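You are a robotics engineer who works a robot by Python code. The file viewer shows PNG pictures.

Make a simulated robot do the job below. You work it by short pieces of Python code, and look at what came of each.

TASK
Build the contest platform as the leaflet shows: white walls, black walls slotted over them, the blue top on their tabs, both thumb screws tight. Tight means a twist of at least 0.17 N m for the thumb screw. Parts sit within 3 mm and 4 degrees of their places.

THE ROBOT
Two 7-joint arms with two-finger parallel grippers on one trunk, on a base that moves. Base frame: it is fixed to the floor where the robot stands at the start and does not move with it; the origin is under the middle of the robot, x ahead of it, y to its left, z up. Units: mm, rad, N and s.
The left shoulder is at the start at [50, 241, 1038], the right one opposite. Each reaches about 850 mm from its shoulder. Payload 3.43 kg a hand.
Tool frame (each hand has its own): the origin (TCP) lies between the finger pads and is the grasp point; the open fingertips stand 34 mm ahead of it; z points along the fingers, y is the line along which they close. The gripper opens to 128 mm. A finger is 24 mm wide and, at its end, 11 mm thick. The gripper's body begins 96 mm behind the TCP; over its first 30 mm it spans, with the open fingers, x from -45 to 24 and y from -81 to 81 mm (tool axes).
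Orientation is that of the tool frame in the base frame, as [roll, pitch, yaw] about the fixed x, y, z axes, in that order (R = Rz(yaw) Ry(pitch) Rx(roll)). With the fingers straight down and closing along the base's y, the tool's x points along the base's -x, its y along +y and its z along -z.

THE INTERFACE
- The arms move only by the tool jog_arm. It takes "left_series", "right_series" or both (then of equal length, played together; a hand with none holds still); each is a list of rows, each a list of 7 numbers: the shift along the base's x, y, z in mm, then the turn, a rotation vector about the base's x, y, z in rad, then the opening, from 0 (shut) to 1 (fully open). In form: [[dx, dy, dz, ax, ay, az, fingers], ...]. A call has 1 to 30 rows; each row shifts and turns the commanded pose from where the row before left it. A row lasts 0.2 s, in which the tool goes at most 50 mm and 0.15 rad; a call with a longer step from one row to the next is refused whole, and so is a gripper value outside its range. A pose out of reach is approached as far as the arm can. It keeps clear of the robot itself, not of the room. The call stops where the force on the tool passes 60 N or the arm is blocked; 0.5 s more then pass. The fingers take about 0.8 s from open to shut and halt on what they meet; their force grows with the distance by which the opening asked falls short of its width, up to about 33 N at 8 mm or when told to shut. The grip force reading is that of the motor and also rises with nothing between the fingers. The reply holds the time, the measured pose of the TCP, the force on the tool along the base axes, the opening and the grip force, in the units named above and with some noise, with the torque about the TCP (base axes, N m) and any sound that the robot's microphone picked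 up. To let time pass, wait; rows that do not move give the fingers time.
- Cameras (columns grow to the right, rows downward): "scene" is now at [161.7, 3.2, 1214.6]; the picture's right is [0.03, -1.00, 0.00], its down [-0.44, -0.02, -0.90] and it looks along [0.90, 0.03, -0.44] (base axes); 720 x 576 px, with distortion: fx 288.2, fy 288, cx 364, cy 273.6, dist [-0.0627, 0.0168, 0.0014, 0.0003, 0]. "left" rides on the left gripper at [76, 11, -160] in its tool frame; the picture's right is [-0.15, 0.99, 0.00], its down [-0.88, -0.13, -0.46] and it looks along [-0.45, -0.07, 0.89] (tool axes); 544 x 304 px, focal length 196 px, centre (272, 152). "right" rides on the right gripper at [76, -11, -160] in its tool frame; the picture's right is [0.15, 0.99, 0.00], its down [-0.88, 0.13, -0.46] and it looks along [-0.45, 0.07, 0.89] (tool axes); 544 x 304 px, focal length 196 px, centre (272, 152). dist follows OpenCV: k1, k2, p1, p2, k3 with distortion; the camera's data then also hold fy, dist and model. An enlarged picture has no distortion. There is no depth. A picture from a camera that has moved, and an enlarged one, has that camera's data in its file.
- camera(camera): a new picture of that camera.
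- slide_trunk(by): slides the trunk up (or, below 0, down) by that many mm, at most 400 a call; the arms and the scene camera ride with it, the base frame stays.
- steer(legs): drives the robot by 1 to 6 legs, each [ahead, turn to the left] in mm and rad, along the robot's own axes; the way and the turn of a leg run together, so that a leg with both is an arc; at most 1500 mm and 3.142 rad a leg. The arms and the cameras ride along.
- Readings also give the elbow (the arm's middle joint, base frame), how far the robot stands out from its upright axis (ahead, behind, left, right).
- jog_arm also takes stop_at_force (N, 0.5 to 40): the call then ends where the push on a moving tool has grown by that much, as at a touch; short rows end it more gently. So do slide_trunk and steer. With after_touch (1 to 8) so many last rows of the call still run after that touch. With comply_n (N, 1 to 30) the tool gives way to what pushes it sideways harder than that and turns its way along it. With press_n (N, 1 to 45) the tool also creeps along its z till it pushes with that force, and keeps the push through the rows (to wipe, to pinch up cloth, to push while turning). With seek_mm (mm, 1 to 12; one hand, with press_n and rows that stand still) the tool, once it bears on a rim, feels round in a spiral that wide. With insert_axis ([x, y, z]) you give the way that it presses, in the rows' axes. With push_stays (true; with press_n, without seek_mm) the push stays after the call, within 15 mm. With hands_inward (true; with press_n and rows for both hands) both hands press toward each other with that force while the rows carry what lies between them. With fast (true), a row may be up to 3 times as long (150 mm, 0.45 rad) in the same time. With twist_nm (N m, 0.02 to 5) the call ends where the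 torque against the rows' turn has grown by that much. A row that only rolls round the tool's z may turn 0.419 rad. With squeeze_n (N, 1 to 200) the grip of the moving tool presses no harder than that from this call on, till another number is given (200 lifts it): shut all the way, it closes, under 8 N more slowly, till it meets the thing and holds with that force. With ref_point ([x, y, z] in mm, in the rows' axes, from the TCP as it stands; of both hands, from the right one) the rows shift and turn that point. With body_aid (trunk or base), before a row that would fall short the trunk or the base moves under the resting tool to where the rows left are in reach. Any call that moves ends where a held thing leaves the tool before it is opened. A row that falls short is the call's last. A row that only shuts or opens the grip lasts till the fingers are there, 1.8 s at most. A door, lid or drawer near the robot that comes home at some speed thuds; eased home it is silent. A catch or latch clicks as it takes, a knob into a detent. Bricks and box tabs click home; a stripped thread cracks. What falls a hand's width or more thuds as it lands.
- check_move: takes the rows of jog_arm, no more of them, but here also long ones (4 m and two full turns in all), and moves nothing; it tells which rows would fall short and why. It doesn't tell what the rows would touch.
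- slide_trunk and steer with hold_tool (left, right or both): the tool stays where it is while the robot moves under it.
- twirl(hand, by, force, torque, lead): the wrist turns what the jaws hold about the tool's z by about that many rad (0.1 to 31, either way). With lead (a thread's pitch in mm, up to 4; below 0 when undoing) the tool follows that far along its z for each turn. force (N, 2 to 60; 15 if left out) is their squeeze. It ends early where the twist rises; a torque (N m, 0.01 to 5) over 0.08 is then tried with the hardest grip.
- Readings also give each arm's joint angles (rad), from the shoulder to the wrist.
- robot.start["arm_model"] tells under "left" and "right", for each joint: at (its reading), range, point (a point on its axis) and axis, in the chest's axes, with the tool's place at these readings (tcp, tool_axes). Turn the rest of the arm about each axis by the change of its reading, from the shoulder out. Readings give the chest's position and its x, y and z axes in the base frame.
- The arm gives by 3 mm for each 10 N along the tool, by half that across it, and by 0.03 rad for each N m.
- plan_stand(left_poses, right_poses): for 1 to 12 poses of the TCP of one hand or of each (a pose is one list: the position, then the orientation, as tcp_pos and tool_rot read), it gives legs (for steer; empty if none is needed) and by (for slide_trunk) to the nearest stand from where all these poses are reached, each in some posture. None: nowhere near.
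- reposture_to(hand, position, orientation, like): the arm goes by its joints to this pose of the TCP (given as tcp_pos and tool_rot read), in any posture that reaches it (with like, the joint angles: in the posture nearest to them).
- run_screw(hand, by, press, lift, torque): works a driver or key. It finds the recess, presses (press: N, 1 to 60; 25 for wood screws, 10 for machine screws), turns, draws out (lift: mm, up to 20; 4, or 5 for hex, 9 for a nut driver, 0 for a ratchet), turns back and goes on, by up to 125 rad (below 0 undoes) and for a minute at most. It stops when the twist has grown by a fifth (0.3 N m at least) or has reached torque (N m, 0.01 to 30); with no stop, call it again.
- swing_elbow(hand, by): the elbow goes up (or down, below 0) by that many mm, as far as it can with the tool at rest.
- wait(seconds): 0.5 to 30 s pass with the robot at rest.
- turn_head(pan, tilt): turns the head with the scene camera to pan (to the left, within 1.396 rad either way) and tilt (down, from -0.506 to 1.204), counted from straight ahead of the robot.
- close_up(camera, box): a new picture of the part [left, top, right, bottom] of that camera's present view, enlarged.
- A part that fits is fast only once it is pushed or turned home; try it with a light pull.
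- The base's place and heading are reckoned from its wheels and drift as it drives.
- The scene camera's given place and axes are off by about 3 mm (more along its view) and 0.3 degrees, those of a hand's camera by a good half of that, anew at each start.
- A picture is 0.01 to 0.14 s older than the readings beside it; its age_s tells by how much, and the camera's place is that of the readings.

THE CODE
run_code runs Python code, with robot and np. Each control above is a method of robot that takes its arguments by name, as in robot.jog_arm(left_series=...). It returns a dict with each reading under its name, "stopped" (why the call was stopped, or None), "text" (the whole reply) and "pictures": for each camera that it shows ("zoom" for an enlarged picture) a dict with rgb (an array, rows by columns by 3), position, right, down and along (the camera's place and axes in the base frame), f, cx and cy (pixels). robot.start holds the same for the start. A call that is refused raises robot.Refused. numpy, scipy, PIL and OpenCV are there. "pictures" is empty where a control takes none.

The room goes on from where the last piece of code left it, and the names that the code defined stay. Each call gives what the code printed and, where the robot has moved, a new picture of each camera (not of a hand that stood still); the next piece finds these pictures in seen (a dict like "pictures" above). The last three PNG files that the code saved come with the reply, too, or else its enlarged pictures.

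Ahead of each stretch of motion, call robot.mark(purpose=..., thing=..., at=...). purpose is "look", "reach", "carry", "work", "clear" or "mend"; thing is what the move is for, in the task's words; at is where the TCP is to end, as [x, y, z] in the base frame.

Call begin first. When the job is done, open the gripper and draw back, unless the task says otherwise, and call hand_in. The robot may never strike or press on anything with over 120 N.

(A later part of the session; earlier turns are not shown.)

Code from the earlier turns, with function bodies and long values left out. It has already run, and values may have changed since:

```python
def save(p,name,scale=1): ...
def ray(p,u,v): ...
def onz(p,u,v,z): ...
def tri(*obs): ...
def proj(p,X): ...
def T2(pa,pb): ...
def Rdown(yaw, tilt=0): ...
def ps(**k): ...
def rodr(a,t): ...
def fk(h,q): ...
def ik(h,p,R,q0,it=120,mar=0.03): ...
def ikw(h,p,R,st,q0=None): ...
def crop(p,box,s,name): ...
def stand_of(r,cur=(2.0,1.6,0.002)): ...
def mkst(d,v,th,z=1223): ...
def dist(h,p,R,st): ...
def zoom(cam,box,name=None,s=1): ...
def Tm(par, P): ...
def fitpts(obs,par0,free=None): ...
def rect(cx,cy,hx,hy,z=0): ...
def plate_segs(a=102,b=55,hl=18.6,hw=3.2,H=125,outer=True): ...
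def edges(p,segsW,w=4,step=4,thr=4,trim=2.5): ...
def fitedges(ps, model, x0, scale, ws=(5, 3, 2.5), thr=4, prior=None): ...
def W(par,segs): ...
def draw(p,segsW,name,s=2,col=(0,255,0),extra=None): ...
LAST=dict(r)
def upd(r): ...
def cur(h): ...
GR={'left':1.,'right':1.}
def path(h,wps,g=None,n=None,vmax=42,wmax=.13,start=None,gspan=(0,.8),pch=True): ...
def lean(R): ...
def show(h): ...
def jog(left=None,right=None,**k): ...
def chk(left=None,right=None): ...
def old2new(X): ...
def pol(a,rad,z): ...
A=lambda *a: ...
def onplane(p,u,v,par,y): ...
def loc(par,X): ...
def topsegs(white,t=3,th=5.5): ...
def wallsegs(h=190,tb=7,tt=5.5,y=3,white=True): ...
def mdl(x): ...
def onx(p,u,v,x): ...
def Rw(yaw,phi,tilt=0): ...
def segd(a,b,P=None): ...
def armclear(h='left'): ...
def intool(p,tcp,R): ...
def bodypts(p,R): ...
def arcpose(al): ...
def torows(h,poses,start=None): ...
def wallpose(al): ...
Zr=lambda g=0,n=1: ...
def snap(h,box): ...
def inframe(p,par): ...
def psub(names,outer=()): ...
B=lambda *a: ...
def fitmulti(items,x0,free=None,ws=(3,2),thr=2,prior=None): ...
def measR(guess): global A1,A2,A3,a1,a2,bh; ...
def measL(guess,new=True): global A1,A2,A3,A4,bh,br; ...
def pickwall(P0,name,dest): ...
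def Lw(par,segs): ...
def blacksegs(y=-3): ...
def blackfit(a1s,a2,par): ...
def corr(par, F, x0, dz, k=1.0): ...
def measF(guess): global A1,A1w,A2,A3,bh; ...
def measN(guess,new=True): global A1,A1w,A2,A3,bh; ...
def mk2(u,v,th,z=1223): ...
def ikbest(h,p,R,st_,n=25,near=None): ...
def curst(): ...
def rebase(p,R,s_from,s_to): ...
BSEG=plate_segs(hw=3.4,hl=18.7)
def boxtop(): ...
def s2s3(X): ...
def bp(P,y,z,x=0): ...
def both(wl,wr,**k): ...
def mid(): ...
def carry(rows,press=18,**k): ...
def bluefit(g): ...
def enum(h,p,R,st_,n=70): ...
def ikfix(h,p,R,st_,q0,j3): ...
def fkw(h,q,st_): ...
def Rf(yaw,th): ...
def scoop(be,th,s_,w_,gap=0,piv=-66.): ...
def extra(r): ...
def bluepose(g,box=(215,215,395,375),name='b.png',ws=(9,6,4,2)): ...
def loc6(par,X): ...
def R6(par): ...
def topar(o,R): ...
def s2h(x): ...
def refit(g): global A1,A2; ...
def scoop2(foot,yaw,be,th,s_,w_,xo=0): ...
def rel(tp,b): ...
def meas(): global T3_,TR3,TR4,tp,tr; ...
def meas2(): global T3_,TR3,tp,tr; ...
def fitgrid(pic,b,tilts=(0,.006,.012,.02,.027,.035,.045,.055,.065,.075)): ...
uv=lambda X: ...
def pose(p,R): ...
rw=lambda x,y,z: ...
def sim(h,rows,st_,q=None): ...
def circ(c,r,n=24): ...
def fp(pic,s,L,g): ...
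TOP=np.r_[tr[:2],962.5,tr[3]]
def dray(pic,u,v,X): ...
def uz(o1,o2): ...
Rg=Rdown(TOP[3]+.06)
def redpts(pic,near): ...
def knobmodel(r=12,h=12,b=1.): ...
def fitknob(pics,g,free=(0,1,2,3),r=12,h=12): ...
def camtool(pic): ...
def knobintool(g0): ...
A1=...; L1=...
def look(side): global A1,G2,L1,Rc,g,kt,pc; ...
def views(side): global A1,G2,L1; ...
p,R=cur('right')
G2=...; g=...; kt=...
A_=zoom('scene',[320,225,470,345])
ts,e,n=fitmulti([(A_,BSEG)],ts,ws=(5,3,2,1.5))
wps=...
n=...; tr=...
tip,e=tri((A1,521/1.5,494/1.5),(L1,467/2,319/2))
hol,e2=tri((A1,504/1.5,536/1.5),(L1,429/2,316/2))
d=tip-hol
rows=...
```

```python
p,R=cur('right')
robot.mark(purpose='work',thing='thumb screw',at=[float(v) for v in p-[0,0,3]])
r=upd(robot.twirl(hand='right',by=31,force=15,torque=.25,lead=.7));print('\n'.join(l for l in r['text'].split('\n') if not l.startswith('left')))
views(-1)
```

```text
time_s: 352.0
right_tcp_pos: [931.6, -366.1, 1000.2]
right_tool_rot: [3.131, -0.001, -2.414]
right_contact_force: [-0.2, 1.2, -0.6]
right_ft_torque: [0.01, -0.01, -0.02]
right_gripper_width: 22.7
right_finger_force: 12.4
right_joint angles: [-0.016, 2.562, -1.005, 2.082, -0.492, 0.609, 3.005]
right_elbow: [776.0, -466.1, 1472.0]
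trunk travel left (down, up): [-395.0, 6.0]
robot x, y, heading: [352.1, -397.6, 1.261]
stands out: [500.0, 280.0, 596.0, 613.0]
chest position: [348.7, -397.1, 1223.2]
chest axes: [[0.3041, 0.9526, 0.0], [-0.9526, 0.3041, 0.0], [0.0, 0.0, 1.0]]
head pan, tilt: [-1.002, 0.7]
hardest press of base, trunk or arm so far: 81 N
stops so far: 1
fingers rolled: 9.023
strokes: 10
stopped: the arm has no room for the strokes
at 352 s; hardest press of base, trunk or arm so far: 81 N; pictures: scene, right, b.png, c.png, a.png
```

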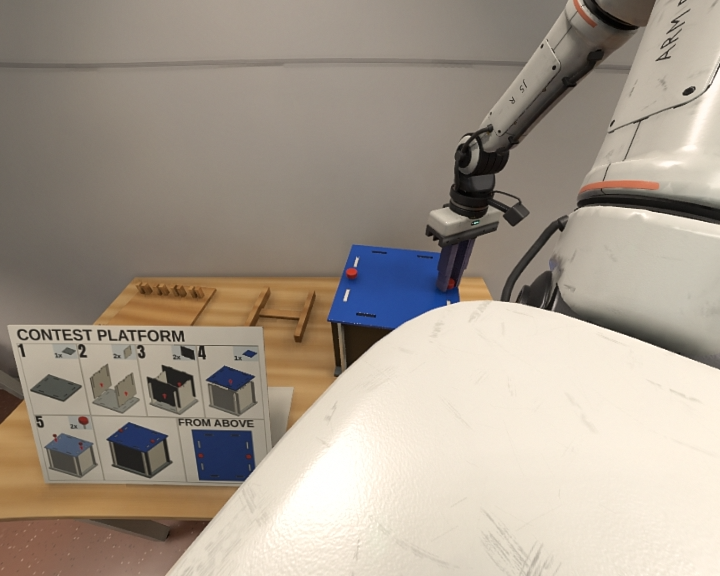

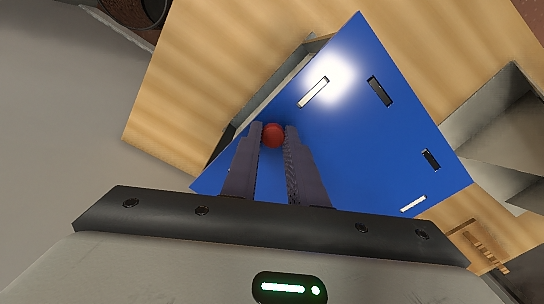

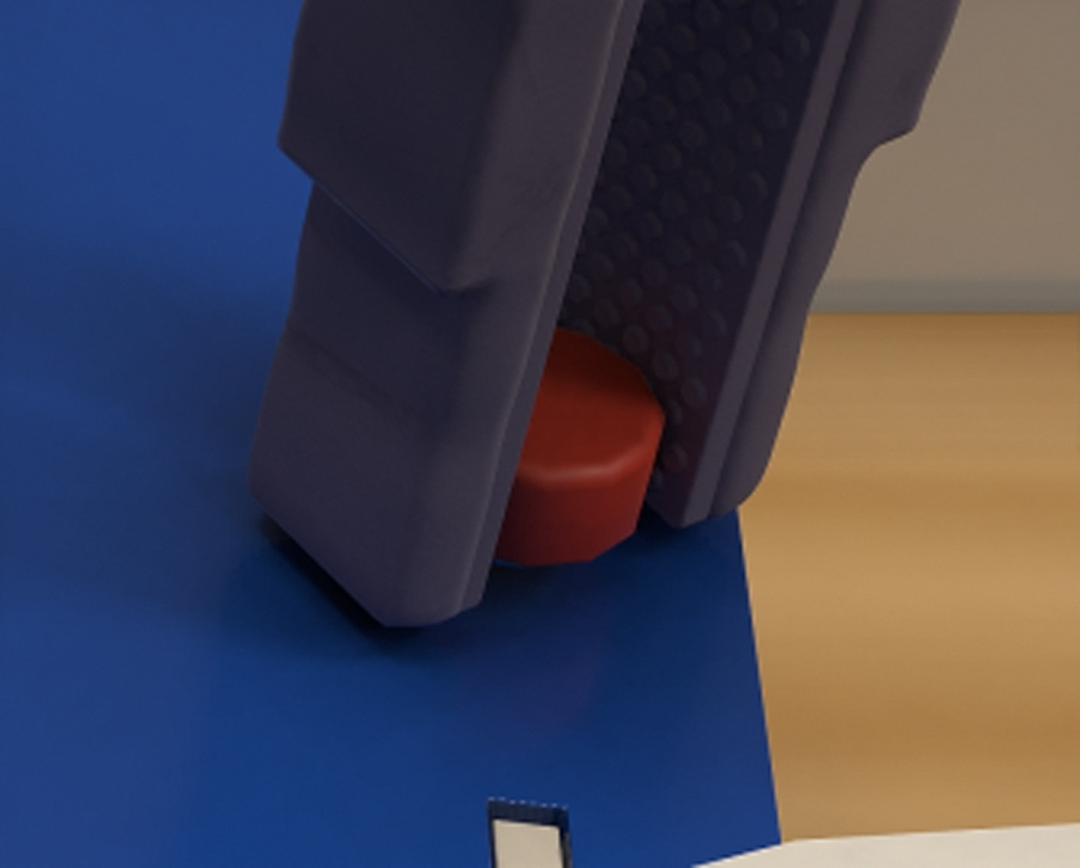

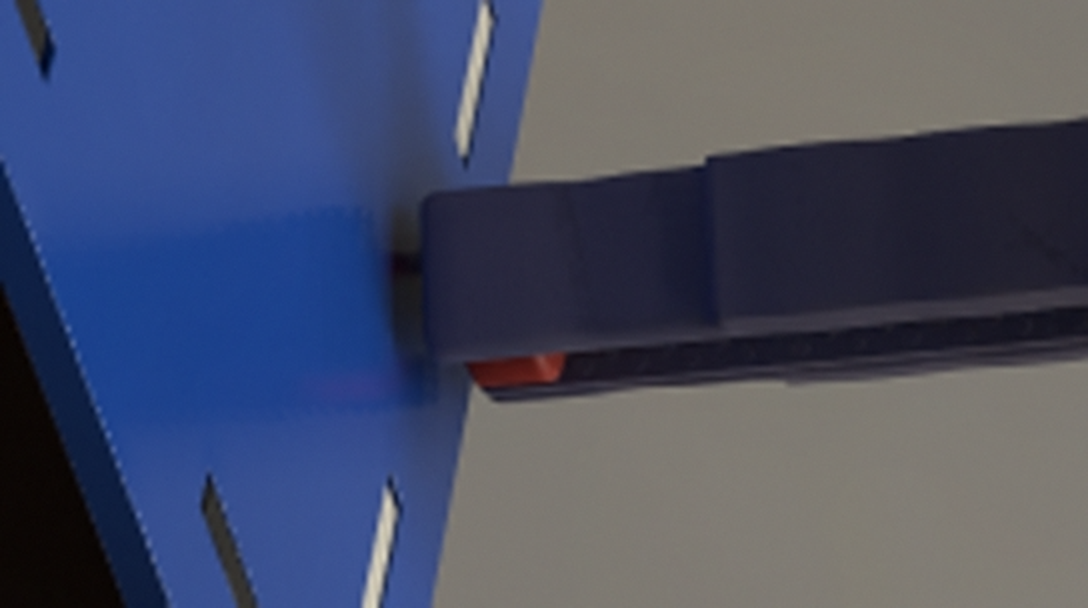

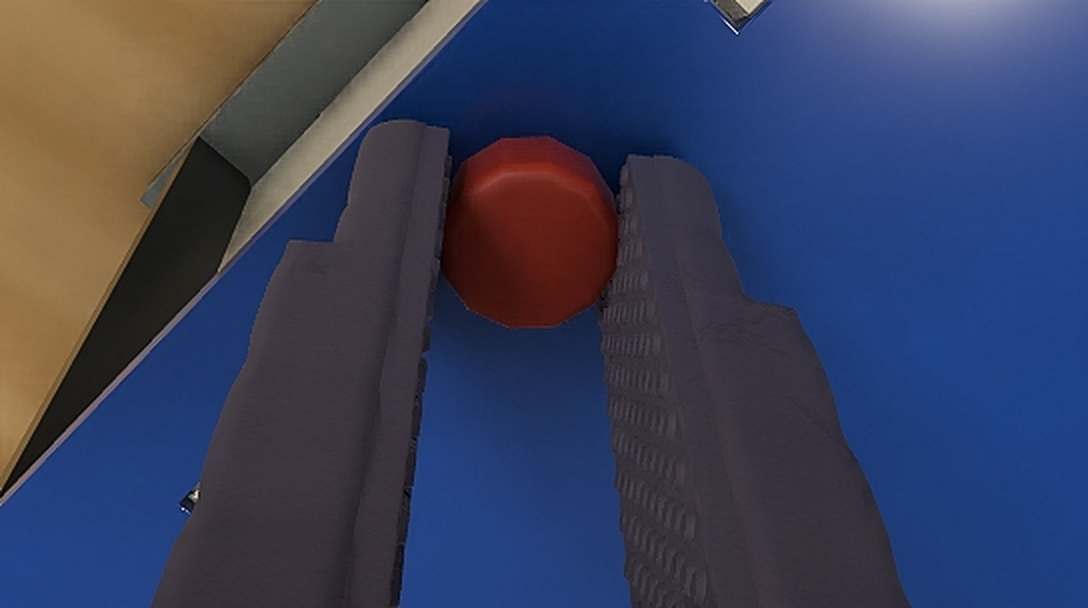

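```python
def roll(a,g,step=.4):
    n=int(np.ceil(abs(a)/step+1));w=np.ones(n);w[0]=w[-1]=.5;w*=a/w.sum();return [[0,0,0,0,0,float(x),g] for x in w]
go=33/128
for a in(3.5,4.2,4.8,5.4):
    print(a);chk(None,Zr(go,1)+roll(a,go))
p,R=cur('right');print(R.apply([0,0,1]))
pc,Rc=camtool(G2);g,kt,G2=knobintool(np.r_[pc+Rc.apply([0,0,22]),0,0,0])
H2=snap('right',[180,0,500,230]);t_,e,n=fitmulti([(H2,BSEG)],tr,ws=(8,5,3,2,1.5));print(t_,e,n,'knob',loc(t_,g[:3]),'tcp',loc(t_,pc),'tool z',R6(t_).inv().apply(Rc.apply([0,0,1])))
```

```text
3.5
every row is in reach
4.2
every row is in reach
4.8
every row is in reach
5.4
every row is in reach
[-0.008  0.007 -1.   ]
knob [ 931.013 -366.415  983.432    0.106    0.       0.   ] 0.76 in tool [-0.433 -0.016 21.553] tcp by cam [ 930.799 -366.853 1004.983]
[ 919.952 -266.202  966.338    0.102    0.003   -0.006] 0.108 243 knob [   0.8   -100.819   17.094] tcp [   0.543 -101.233   38.645] tool z [-0.011  0.005 -1.   ]
at 352 s; hardest press of base, trunk or arm so far: 81 N; pictures: scene, a.png
```

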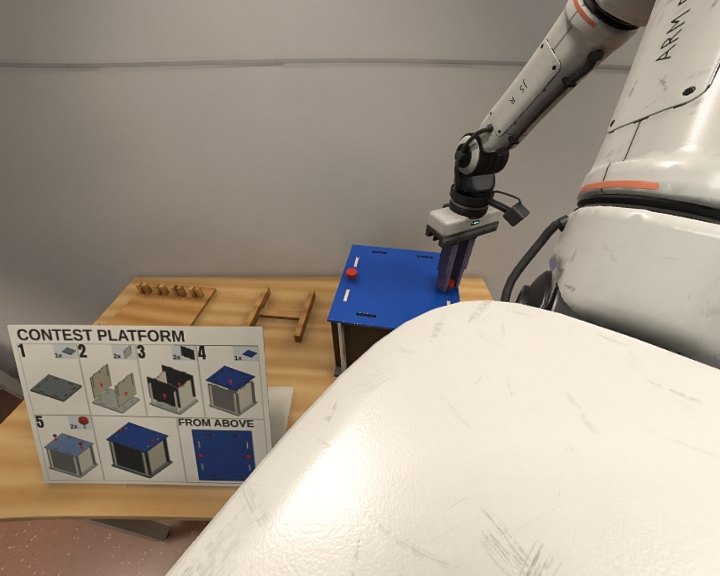

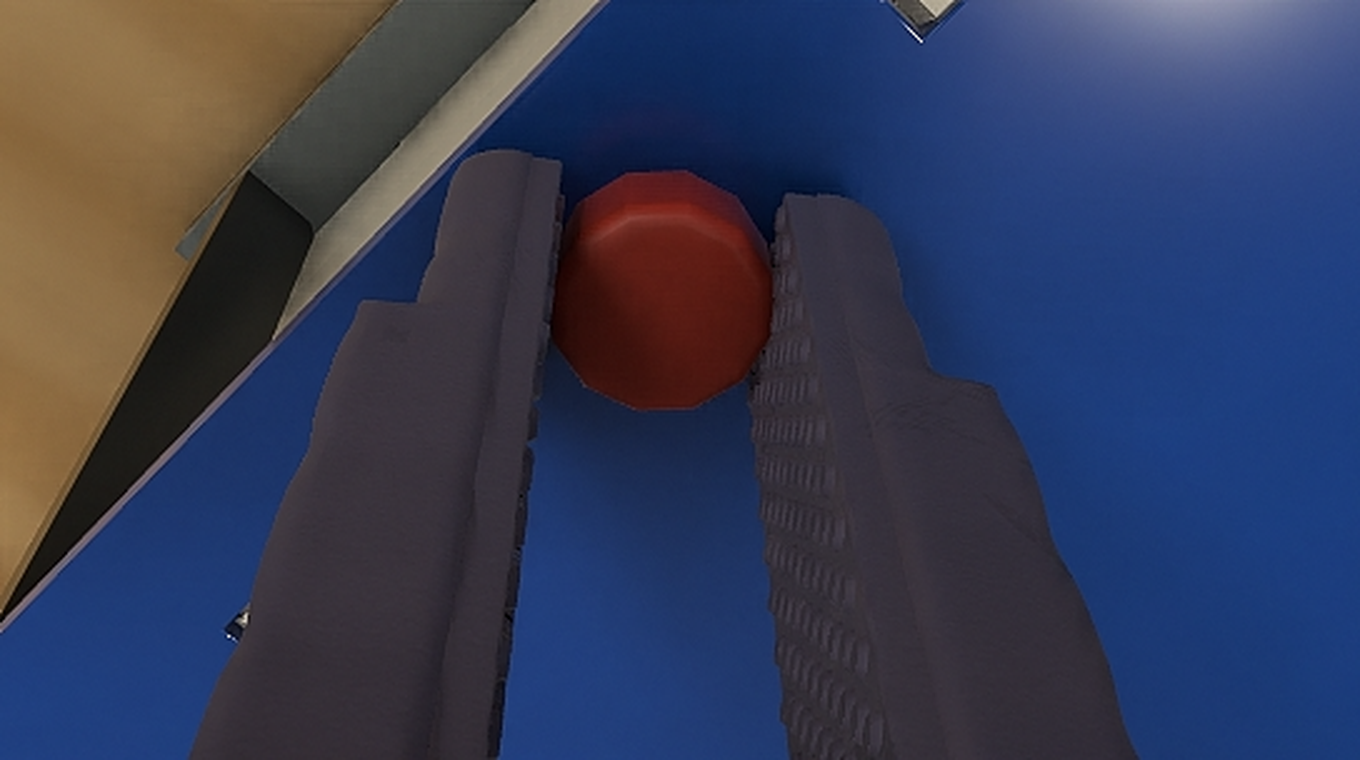

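```python
robot.mark(purpose='work',thing='thumb screw',at=[float(v) for v in p])
r=jog(None,Zr(go,1)+roll(4.8,go))
print(LAST['right_joint angles'],[l for l in r['text'].split('\n') if 'allow' in l])
views(-1)
pc,Rc=camtool(G2);g,kt,G2=knobintool(np.r_[pc+Rc.apply([0,0,22]),g[3],0,0])
```

```text
right [ 931.6 -366.2  999.7] yaw -0.7535 tilt [ 0.004 -0.01 ] F [0.3, 0.2, 0.9] T [0.01, -0.03, 0.01] w 32.5 gf 0.0 elb [803.4, -616.9, 1350.6]
[0.812, 2.222, -1.155, 2.098, -1.299, 1.162, -1.21] ["right joints allow a turn about the tool's z of: [4.712, -1.745]"]
knob [ 930.238 -367.485  982.192    0.117    0.       0.   ] 0.79 in tool [-1.7   -1.911 21.157] tcp by cam [ 930.049 -365.032 1003.361]
at 356 s; hardest press of base, trunk or arm so far: 81 N; pictures: scene, right, b.png, c.png, a.png
```

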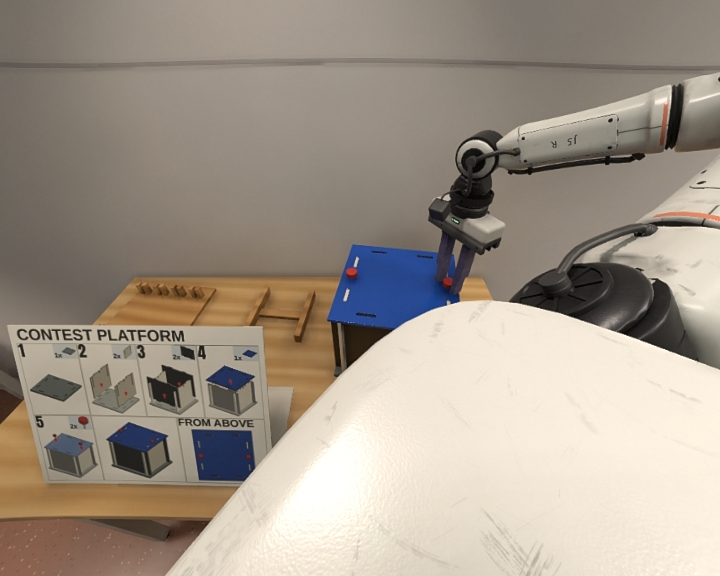

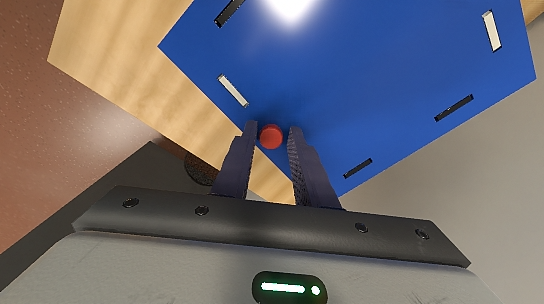

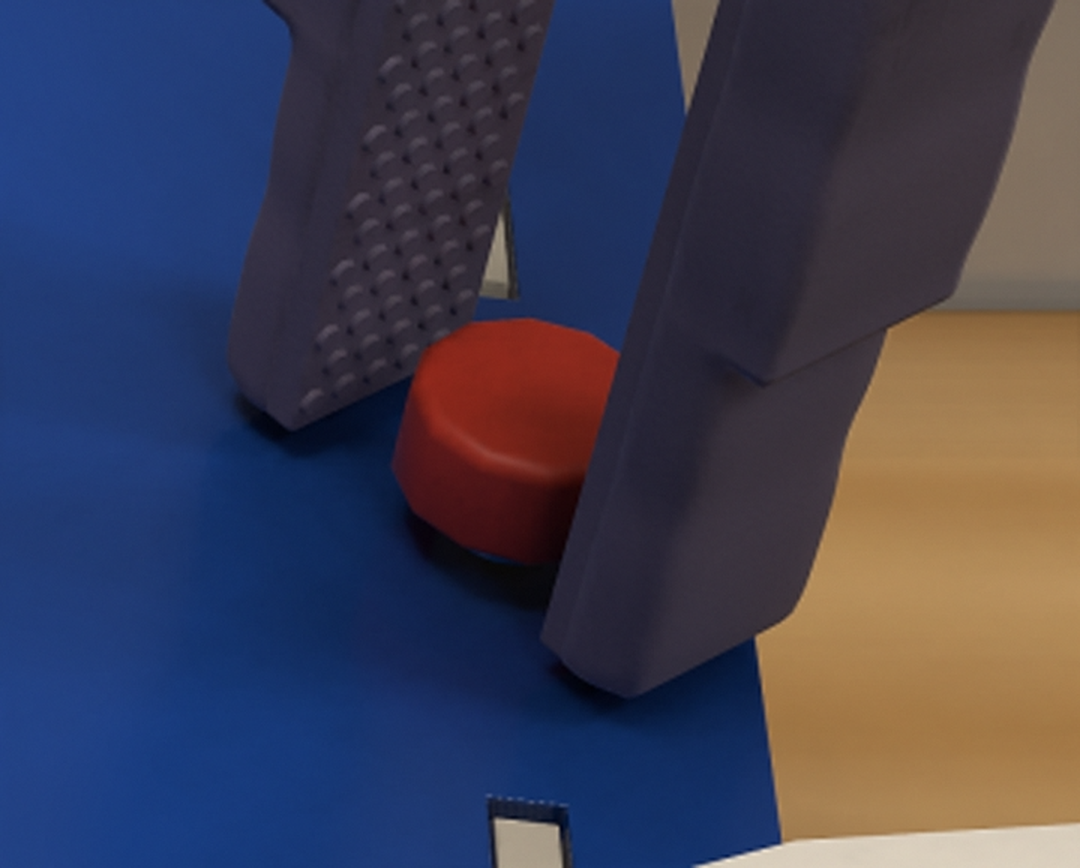

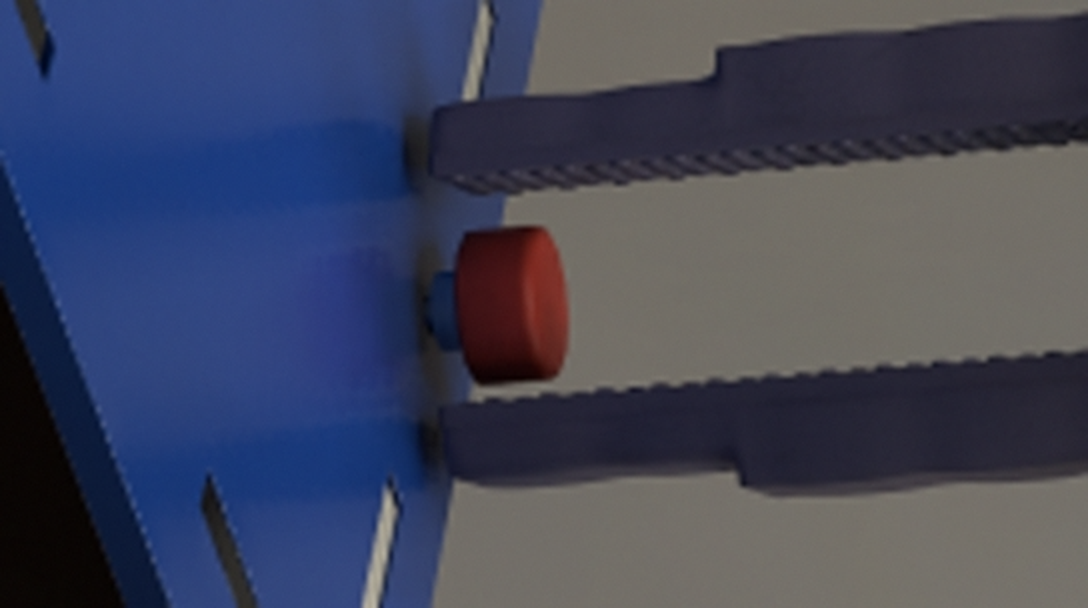

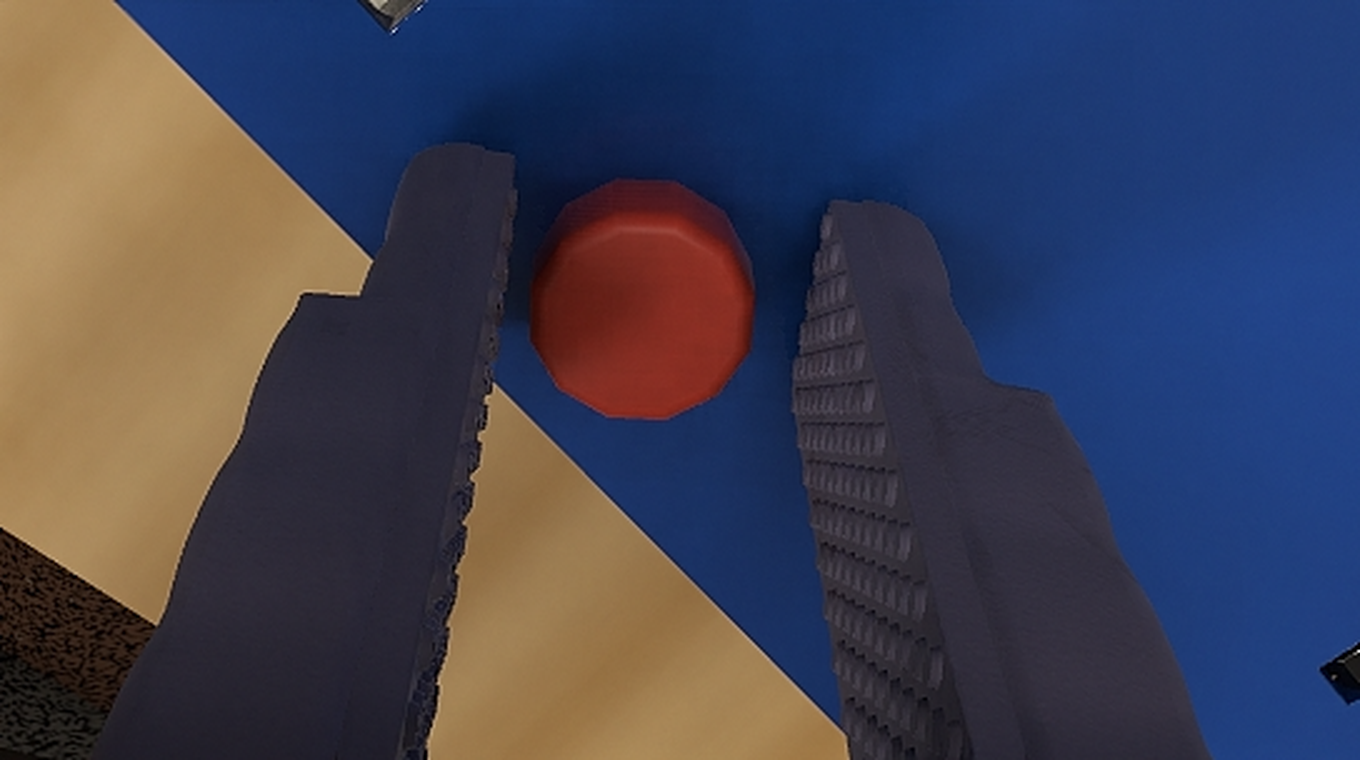

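```python
p,R=cur('right')
rv=(Rdown(-.7535+.12)*R.inv()).as_rotvec();rv[:2]*=.8
r=jog(None,[np.r_[.1,-1.9,.8,rv,go]]+roll(.65,go))
print(LAST['right_joint angles'])
pc,Rc=camtool(snap('right',[0,0,544,304]));g,kt,G2=knobintool(np.r_[pc+Rc.apply([0,0,22]),g[3],0,0])
TURN=9.0
if np.abs(kt[:2]).max()<1.3:
    jog(None,Zr(0,1),squeeze_n=11)
    r=jog(None,roll(-3.8,0,.35),twist_nm=.12);print(LAST['right_joint angles'])
views(-1)
```

```text
right [ 931.  -368.1 1001.2] yaw 0.0156 tilt [0.003 0.001] F [0.1, -0.8, -0.3] T [-0.01, 0.03, -0.01] w 32.5 gf 0.1 elb [804.7, -622.0, 1332.9]
[0.901, 2.201, -1.194, 2.087, -1.319, 1.225, -1.977]
knob [ 931.989 -366.746  981.558    0.141    0.       0.   ] 0.85 in tool [-0.994  1.069 22.825] tcp by cam [ 931.061 -367.898 1004.382]
right [ 931.  -367.8 1001.1] yaw 0.0176 tilt [0.004 0.001] F [-0.8, 0.0, 0.0] T [0.01, -0.02, 0.02] w 22.8 gf 8.5 elb [804.7, -622.0, 1332.9]
  | left_mean force: [-0.16, -0.07, -0.08]
  | right_mean force: [-0.12, 0.24, 0.04]
right [ 930.3 -365.4 1001.1] yaw 2.4956 tilt [-0.001  0.006] F [-2.4, 3.5, -0.5] T [0.13, 0.1, 0.0] w 22.8 gf 8.6 elb [789.7, -555.0, 1425.1]
[0.363, 2.374, -1.025, 2.087, -1.005, 0.86, 1.649]
at 361 s; hardest press of base, trunk or arm so far: 81 N; pictures: scene, right, b.png, c.png, a.png
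```

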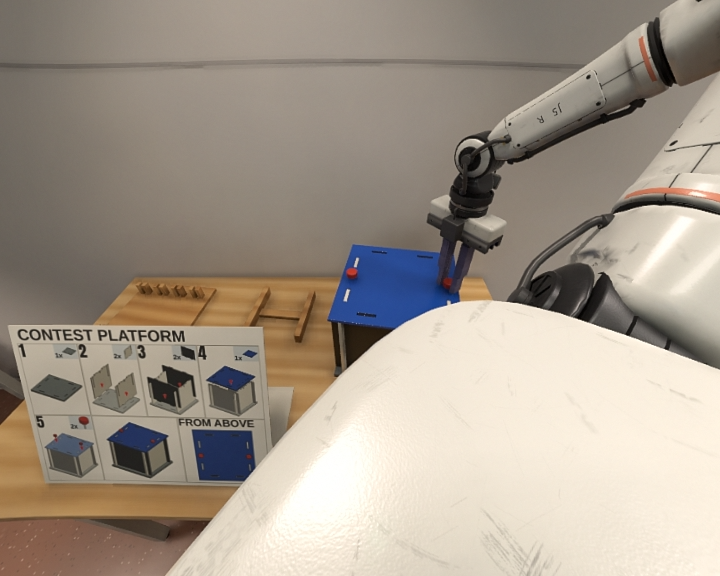

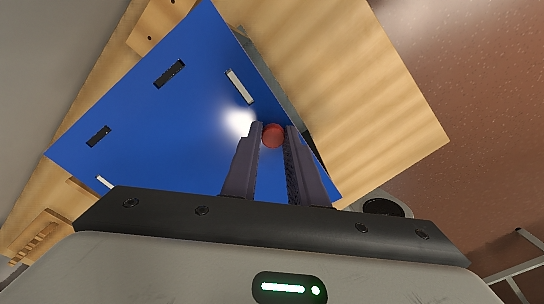

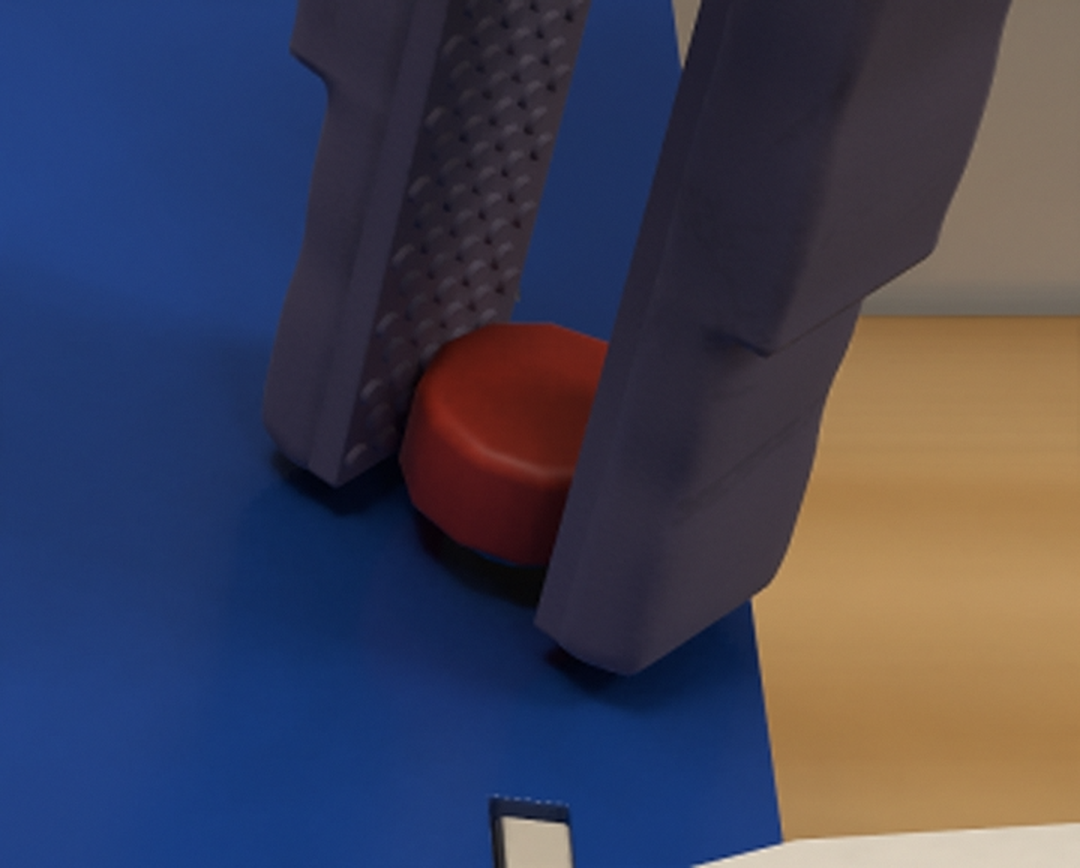

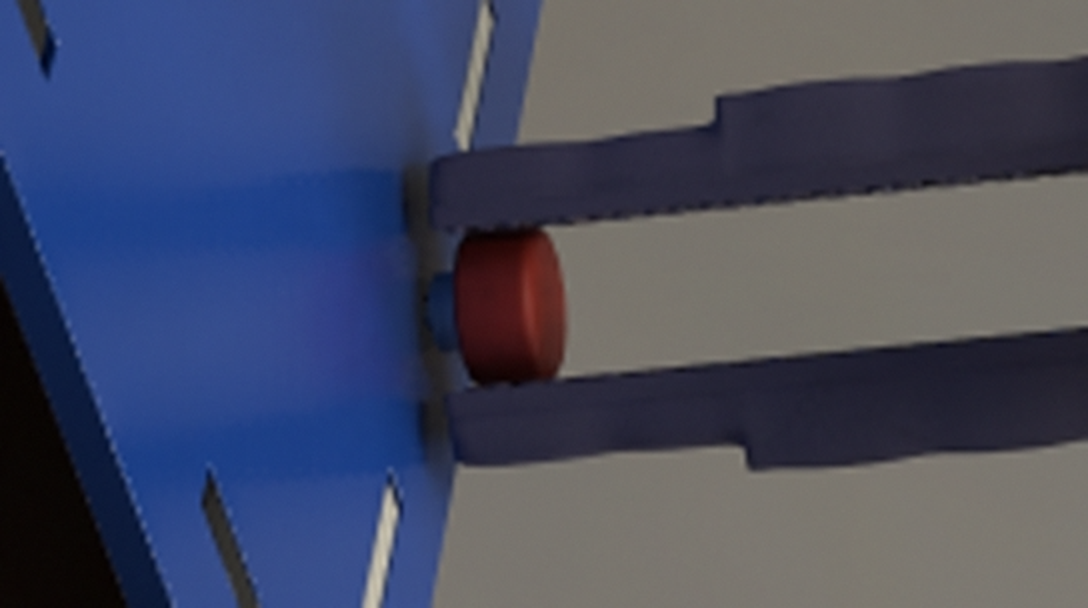

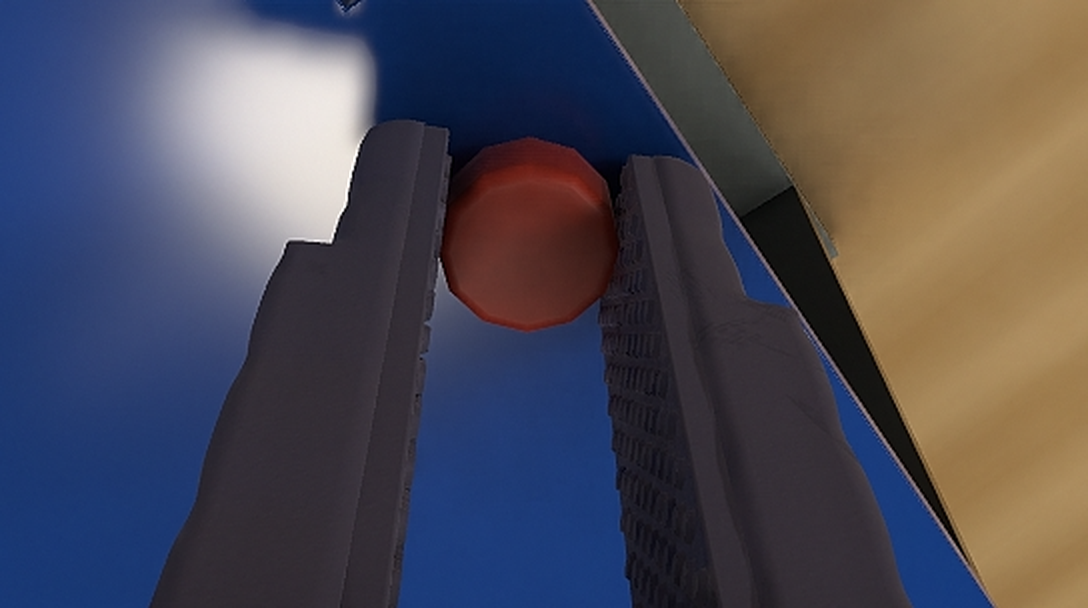

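```python
TURN+=3.8
for i,sh in enumerate(([-.4,.8,-.3],[0,0,-.4],[0,0,-.4])):
    r=jog(None,Zr(go,1)+[sh+[0,0,.14,go]]+roll(3.66,go))
    if r['stopped']:break
    jog(None,Zr(0,1),squeeze_n=11)
    r=jog(None,roll(-3.8,0,.35 if i<2 else .25),twist_nm=.1);print(LAST['right_joint angles'])
    if r['stopped']:break
    TURN+=3.8
print(TURN);views(-1)
```

```text
right [ 931.  -367.4 1001.8] yaw 0.0166 tilt [0.006 0.   ] F [0.3, 0.7, 1.1] T [-0.04, 0.02, 0.01] w 32.8 gf 0.1 elb [806.8, -622.8, 1328.7]
right [ 931.  -367.5 1001.8] yaw 0.0166 tilt [0.006 0.   ] F [0.1, -0.5, 0.5] T [0.0, -0.03, -0.02] w 22.8 gf 8.7 elb [806.8, -622.8, 1328.7]
  | left_mean force: [0.21, -0.14, -0.03]
  | right_mean force: [0.16, 0.03, 0.01]
right [ 930.5 -367.2 1001.3] yaw 2.4956 tilt [-0.001 -0.003] F [0.2, 0.4, 0.3] T [-0.03, -0.03, -0.01] w 22.8 gf 9.0 elb [791.2, -558.2, 1424.4]
[0.374, 2.372, -1.028, 2.093, -1.023, 0.86, 1.662]
right [ 930.7 -367.5 1001.9] yaw 0.0206 tilt [ 0.005 -0.001] F [-0.3, -0.1, 0.2] T [0.01, -0.02, 0.0] w 33.1 gf 0.0 elb [804.2, -623.4, 1335.5]
right [ 930.5 -367.6 1001.8] yaw 0.0226 tilt [ 0.005 -0.001] F [0.0, -0.9, 0.5] T [0.02, 0.04, -0.04] w 22.4 gf 9.3 elb [804.2, -623.4, 1335.5]
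  | left_mean force: [-0.02, 0.09, 0.13]
  | right_mean force: [0.02, -0.18, -0.39]
right [ 931.7 -366.4 1000.5] yaw 2.5006 tilt [-0.001  0.005] F [-0.8, -0.6, 0.1] T [-0.07, 0.02, 0.06] w 22.4 gf 9.7 elb [795.6, -559.0, 1422.0]
[0.38, 2.365, -1.026, 2.084, -1.021, 0.876, 1.655]
right [ 931.2 -366.5 1000.7] yaw 0.0256 tilt [0.004 0.001] F [-0.1, 0.0, -0.5] T [0.0, -0.01, -0.06] w 32.9 gf 0.0 elb [805.1, -626.9, 1334.1]
right [ 931.3 -366.4 1000.8] yaw 0.0156 tilt [0.005 0.   ] F [-1.3, 1.0, -0.5] T [0.01, 0.03, 0.03] w 22.8 gf 9.2 elb [805.1, -626.9, 1334.1]
  | left_mean force: [-0.06, -0.09, -0.03]
  | right_mean force: [-0.08, -0.07, -0.02]
right [ 931.1 -366.9 1000.1] yaw 2.4936 tilt [-0.001  0.003] F [-2.3, -0.3, -0.3] T [0.04, 0.14, 0.01] w 22.5 gf 9.1 elb [794.4, -561.3, 1419.6]
[0.396, 2.36, -1.03, 2.086, -1.033, 0.885, 1.672]
24.200000000000003
at 384 s; hardest press of base, trunk or arm so far: 81 N; pictures: scene, b.png, c.png, a.png
```

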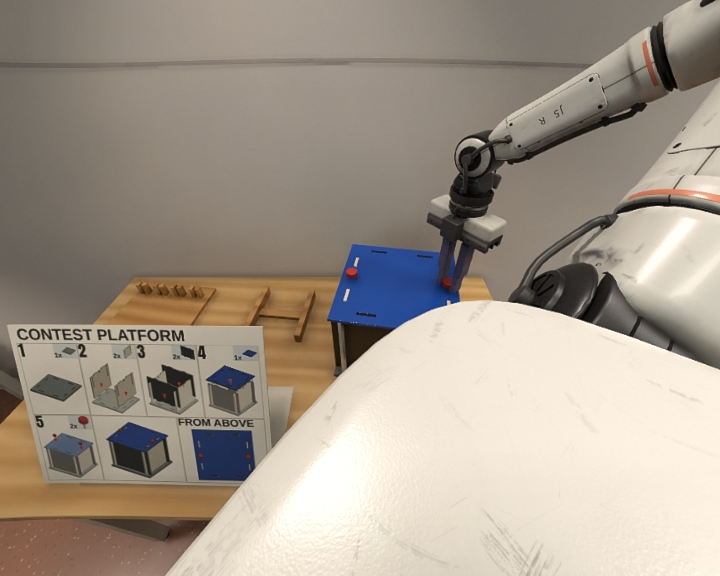

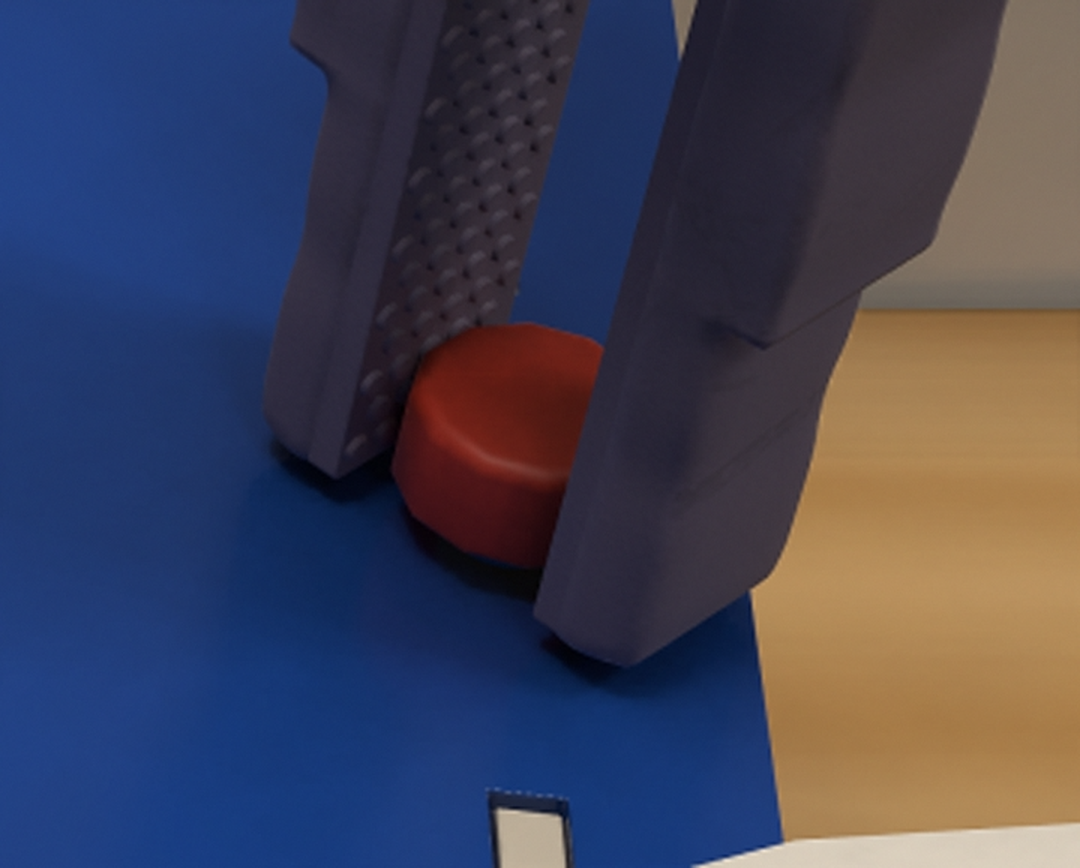

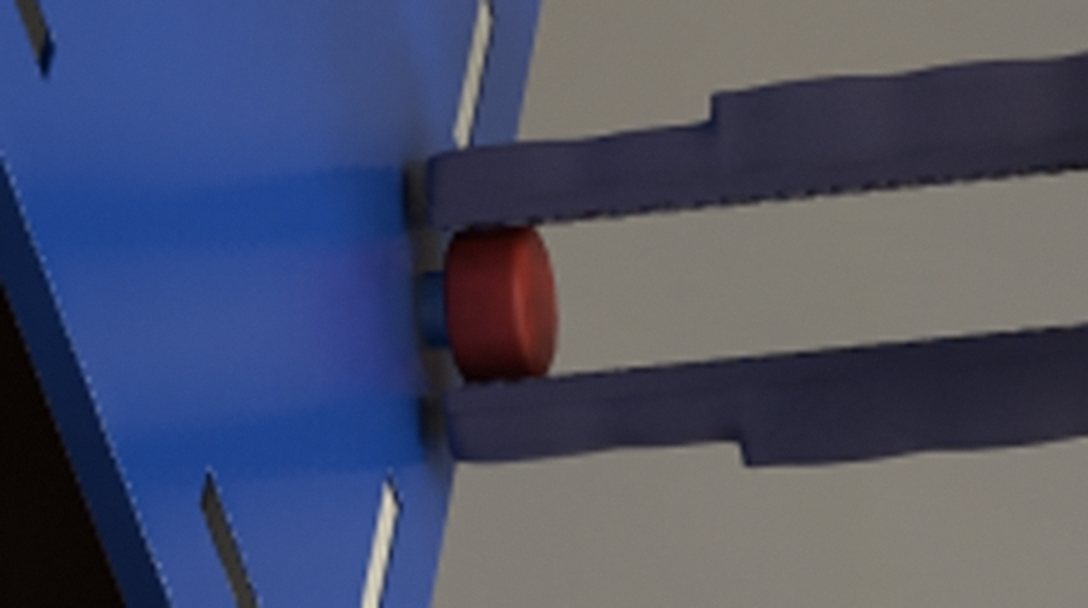

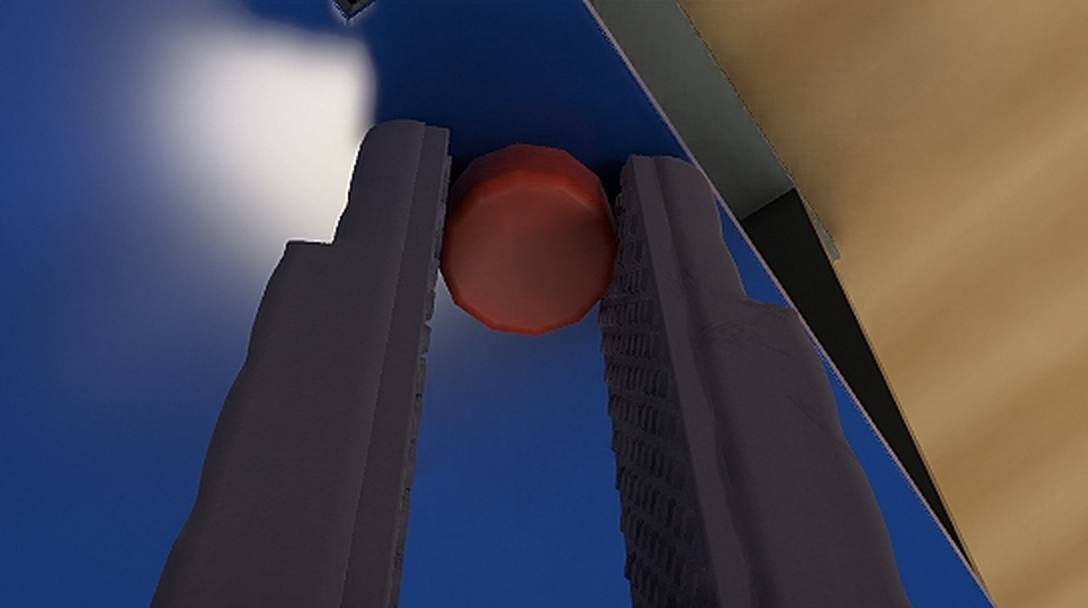

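```python
r=jog(None,Zr(go,1)+[[-.3,0,-.3,0,0,.14,go]]+roll(3.5,go))
y_a=cur('right')[1].as_euler('xyz')[2]
jog(None,Zr(0,1),squeeze_n=14)
r=jog(None,roll(-3.0,0,.12),twist_nm=.08);print(LAST['right_joint angles'])
y_b=cur('right')[1].as_euler('xyz')[2];print('turned',(y_a-y_b)%(2*np.pi))
views(-1)
```

```text
right [ 931.1 -366.9  999.7] yaw -0.1426 tilt [0.007 0.003] F [0.1, 0.5, -0.3] T [-0.01, -0.06, 0.01] w 32.8 gf 0.1 elb [806.7, -625.1, 1328.9]
right [ 931.2 -367.2  999.7] yaw -0.1426 tilt [0.007 0.003] F [-0.7, 0.6, 0.1] T [-0.02, 0.0, 0.0] w 22.4 gf 11.7 elb [806.7, -625.1, 1328.9]
  | left_mean force: [0.15, 0.09, -0.17]
  | right_mean force: [-0.04, 0.04, -0.05]
right [ 930.7 -367.4  999.6] yaw -1.0416 tilt [ 0.004 -0.004] F [-0.5, 0.6, -0.6] T [0.02, 0.0, -0.05] w 22.4 gf 12.0 elb [803.7, -617.0, 1348.4]
STOPPED stopped in row 9 (right hand): the torque grew by the amount asked; the commanded pose is now the measured one
  | stopped in row 9 (right hand): the torque grew by the amount asked; the commanded pose is now the measured one
[0.813, 2.224, -1.157, 2.096, -1.29, 1.166, -0.929]
turned 0.8989999999999991
at 392 s; hardest press of base, trunk or arm so far: 81 N; pictures: scene, right, b.png, c.png, a.png
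```

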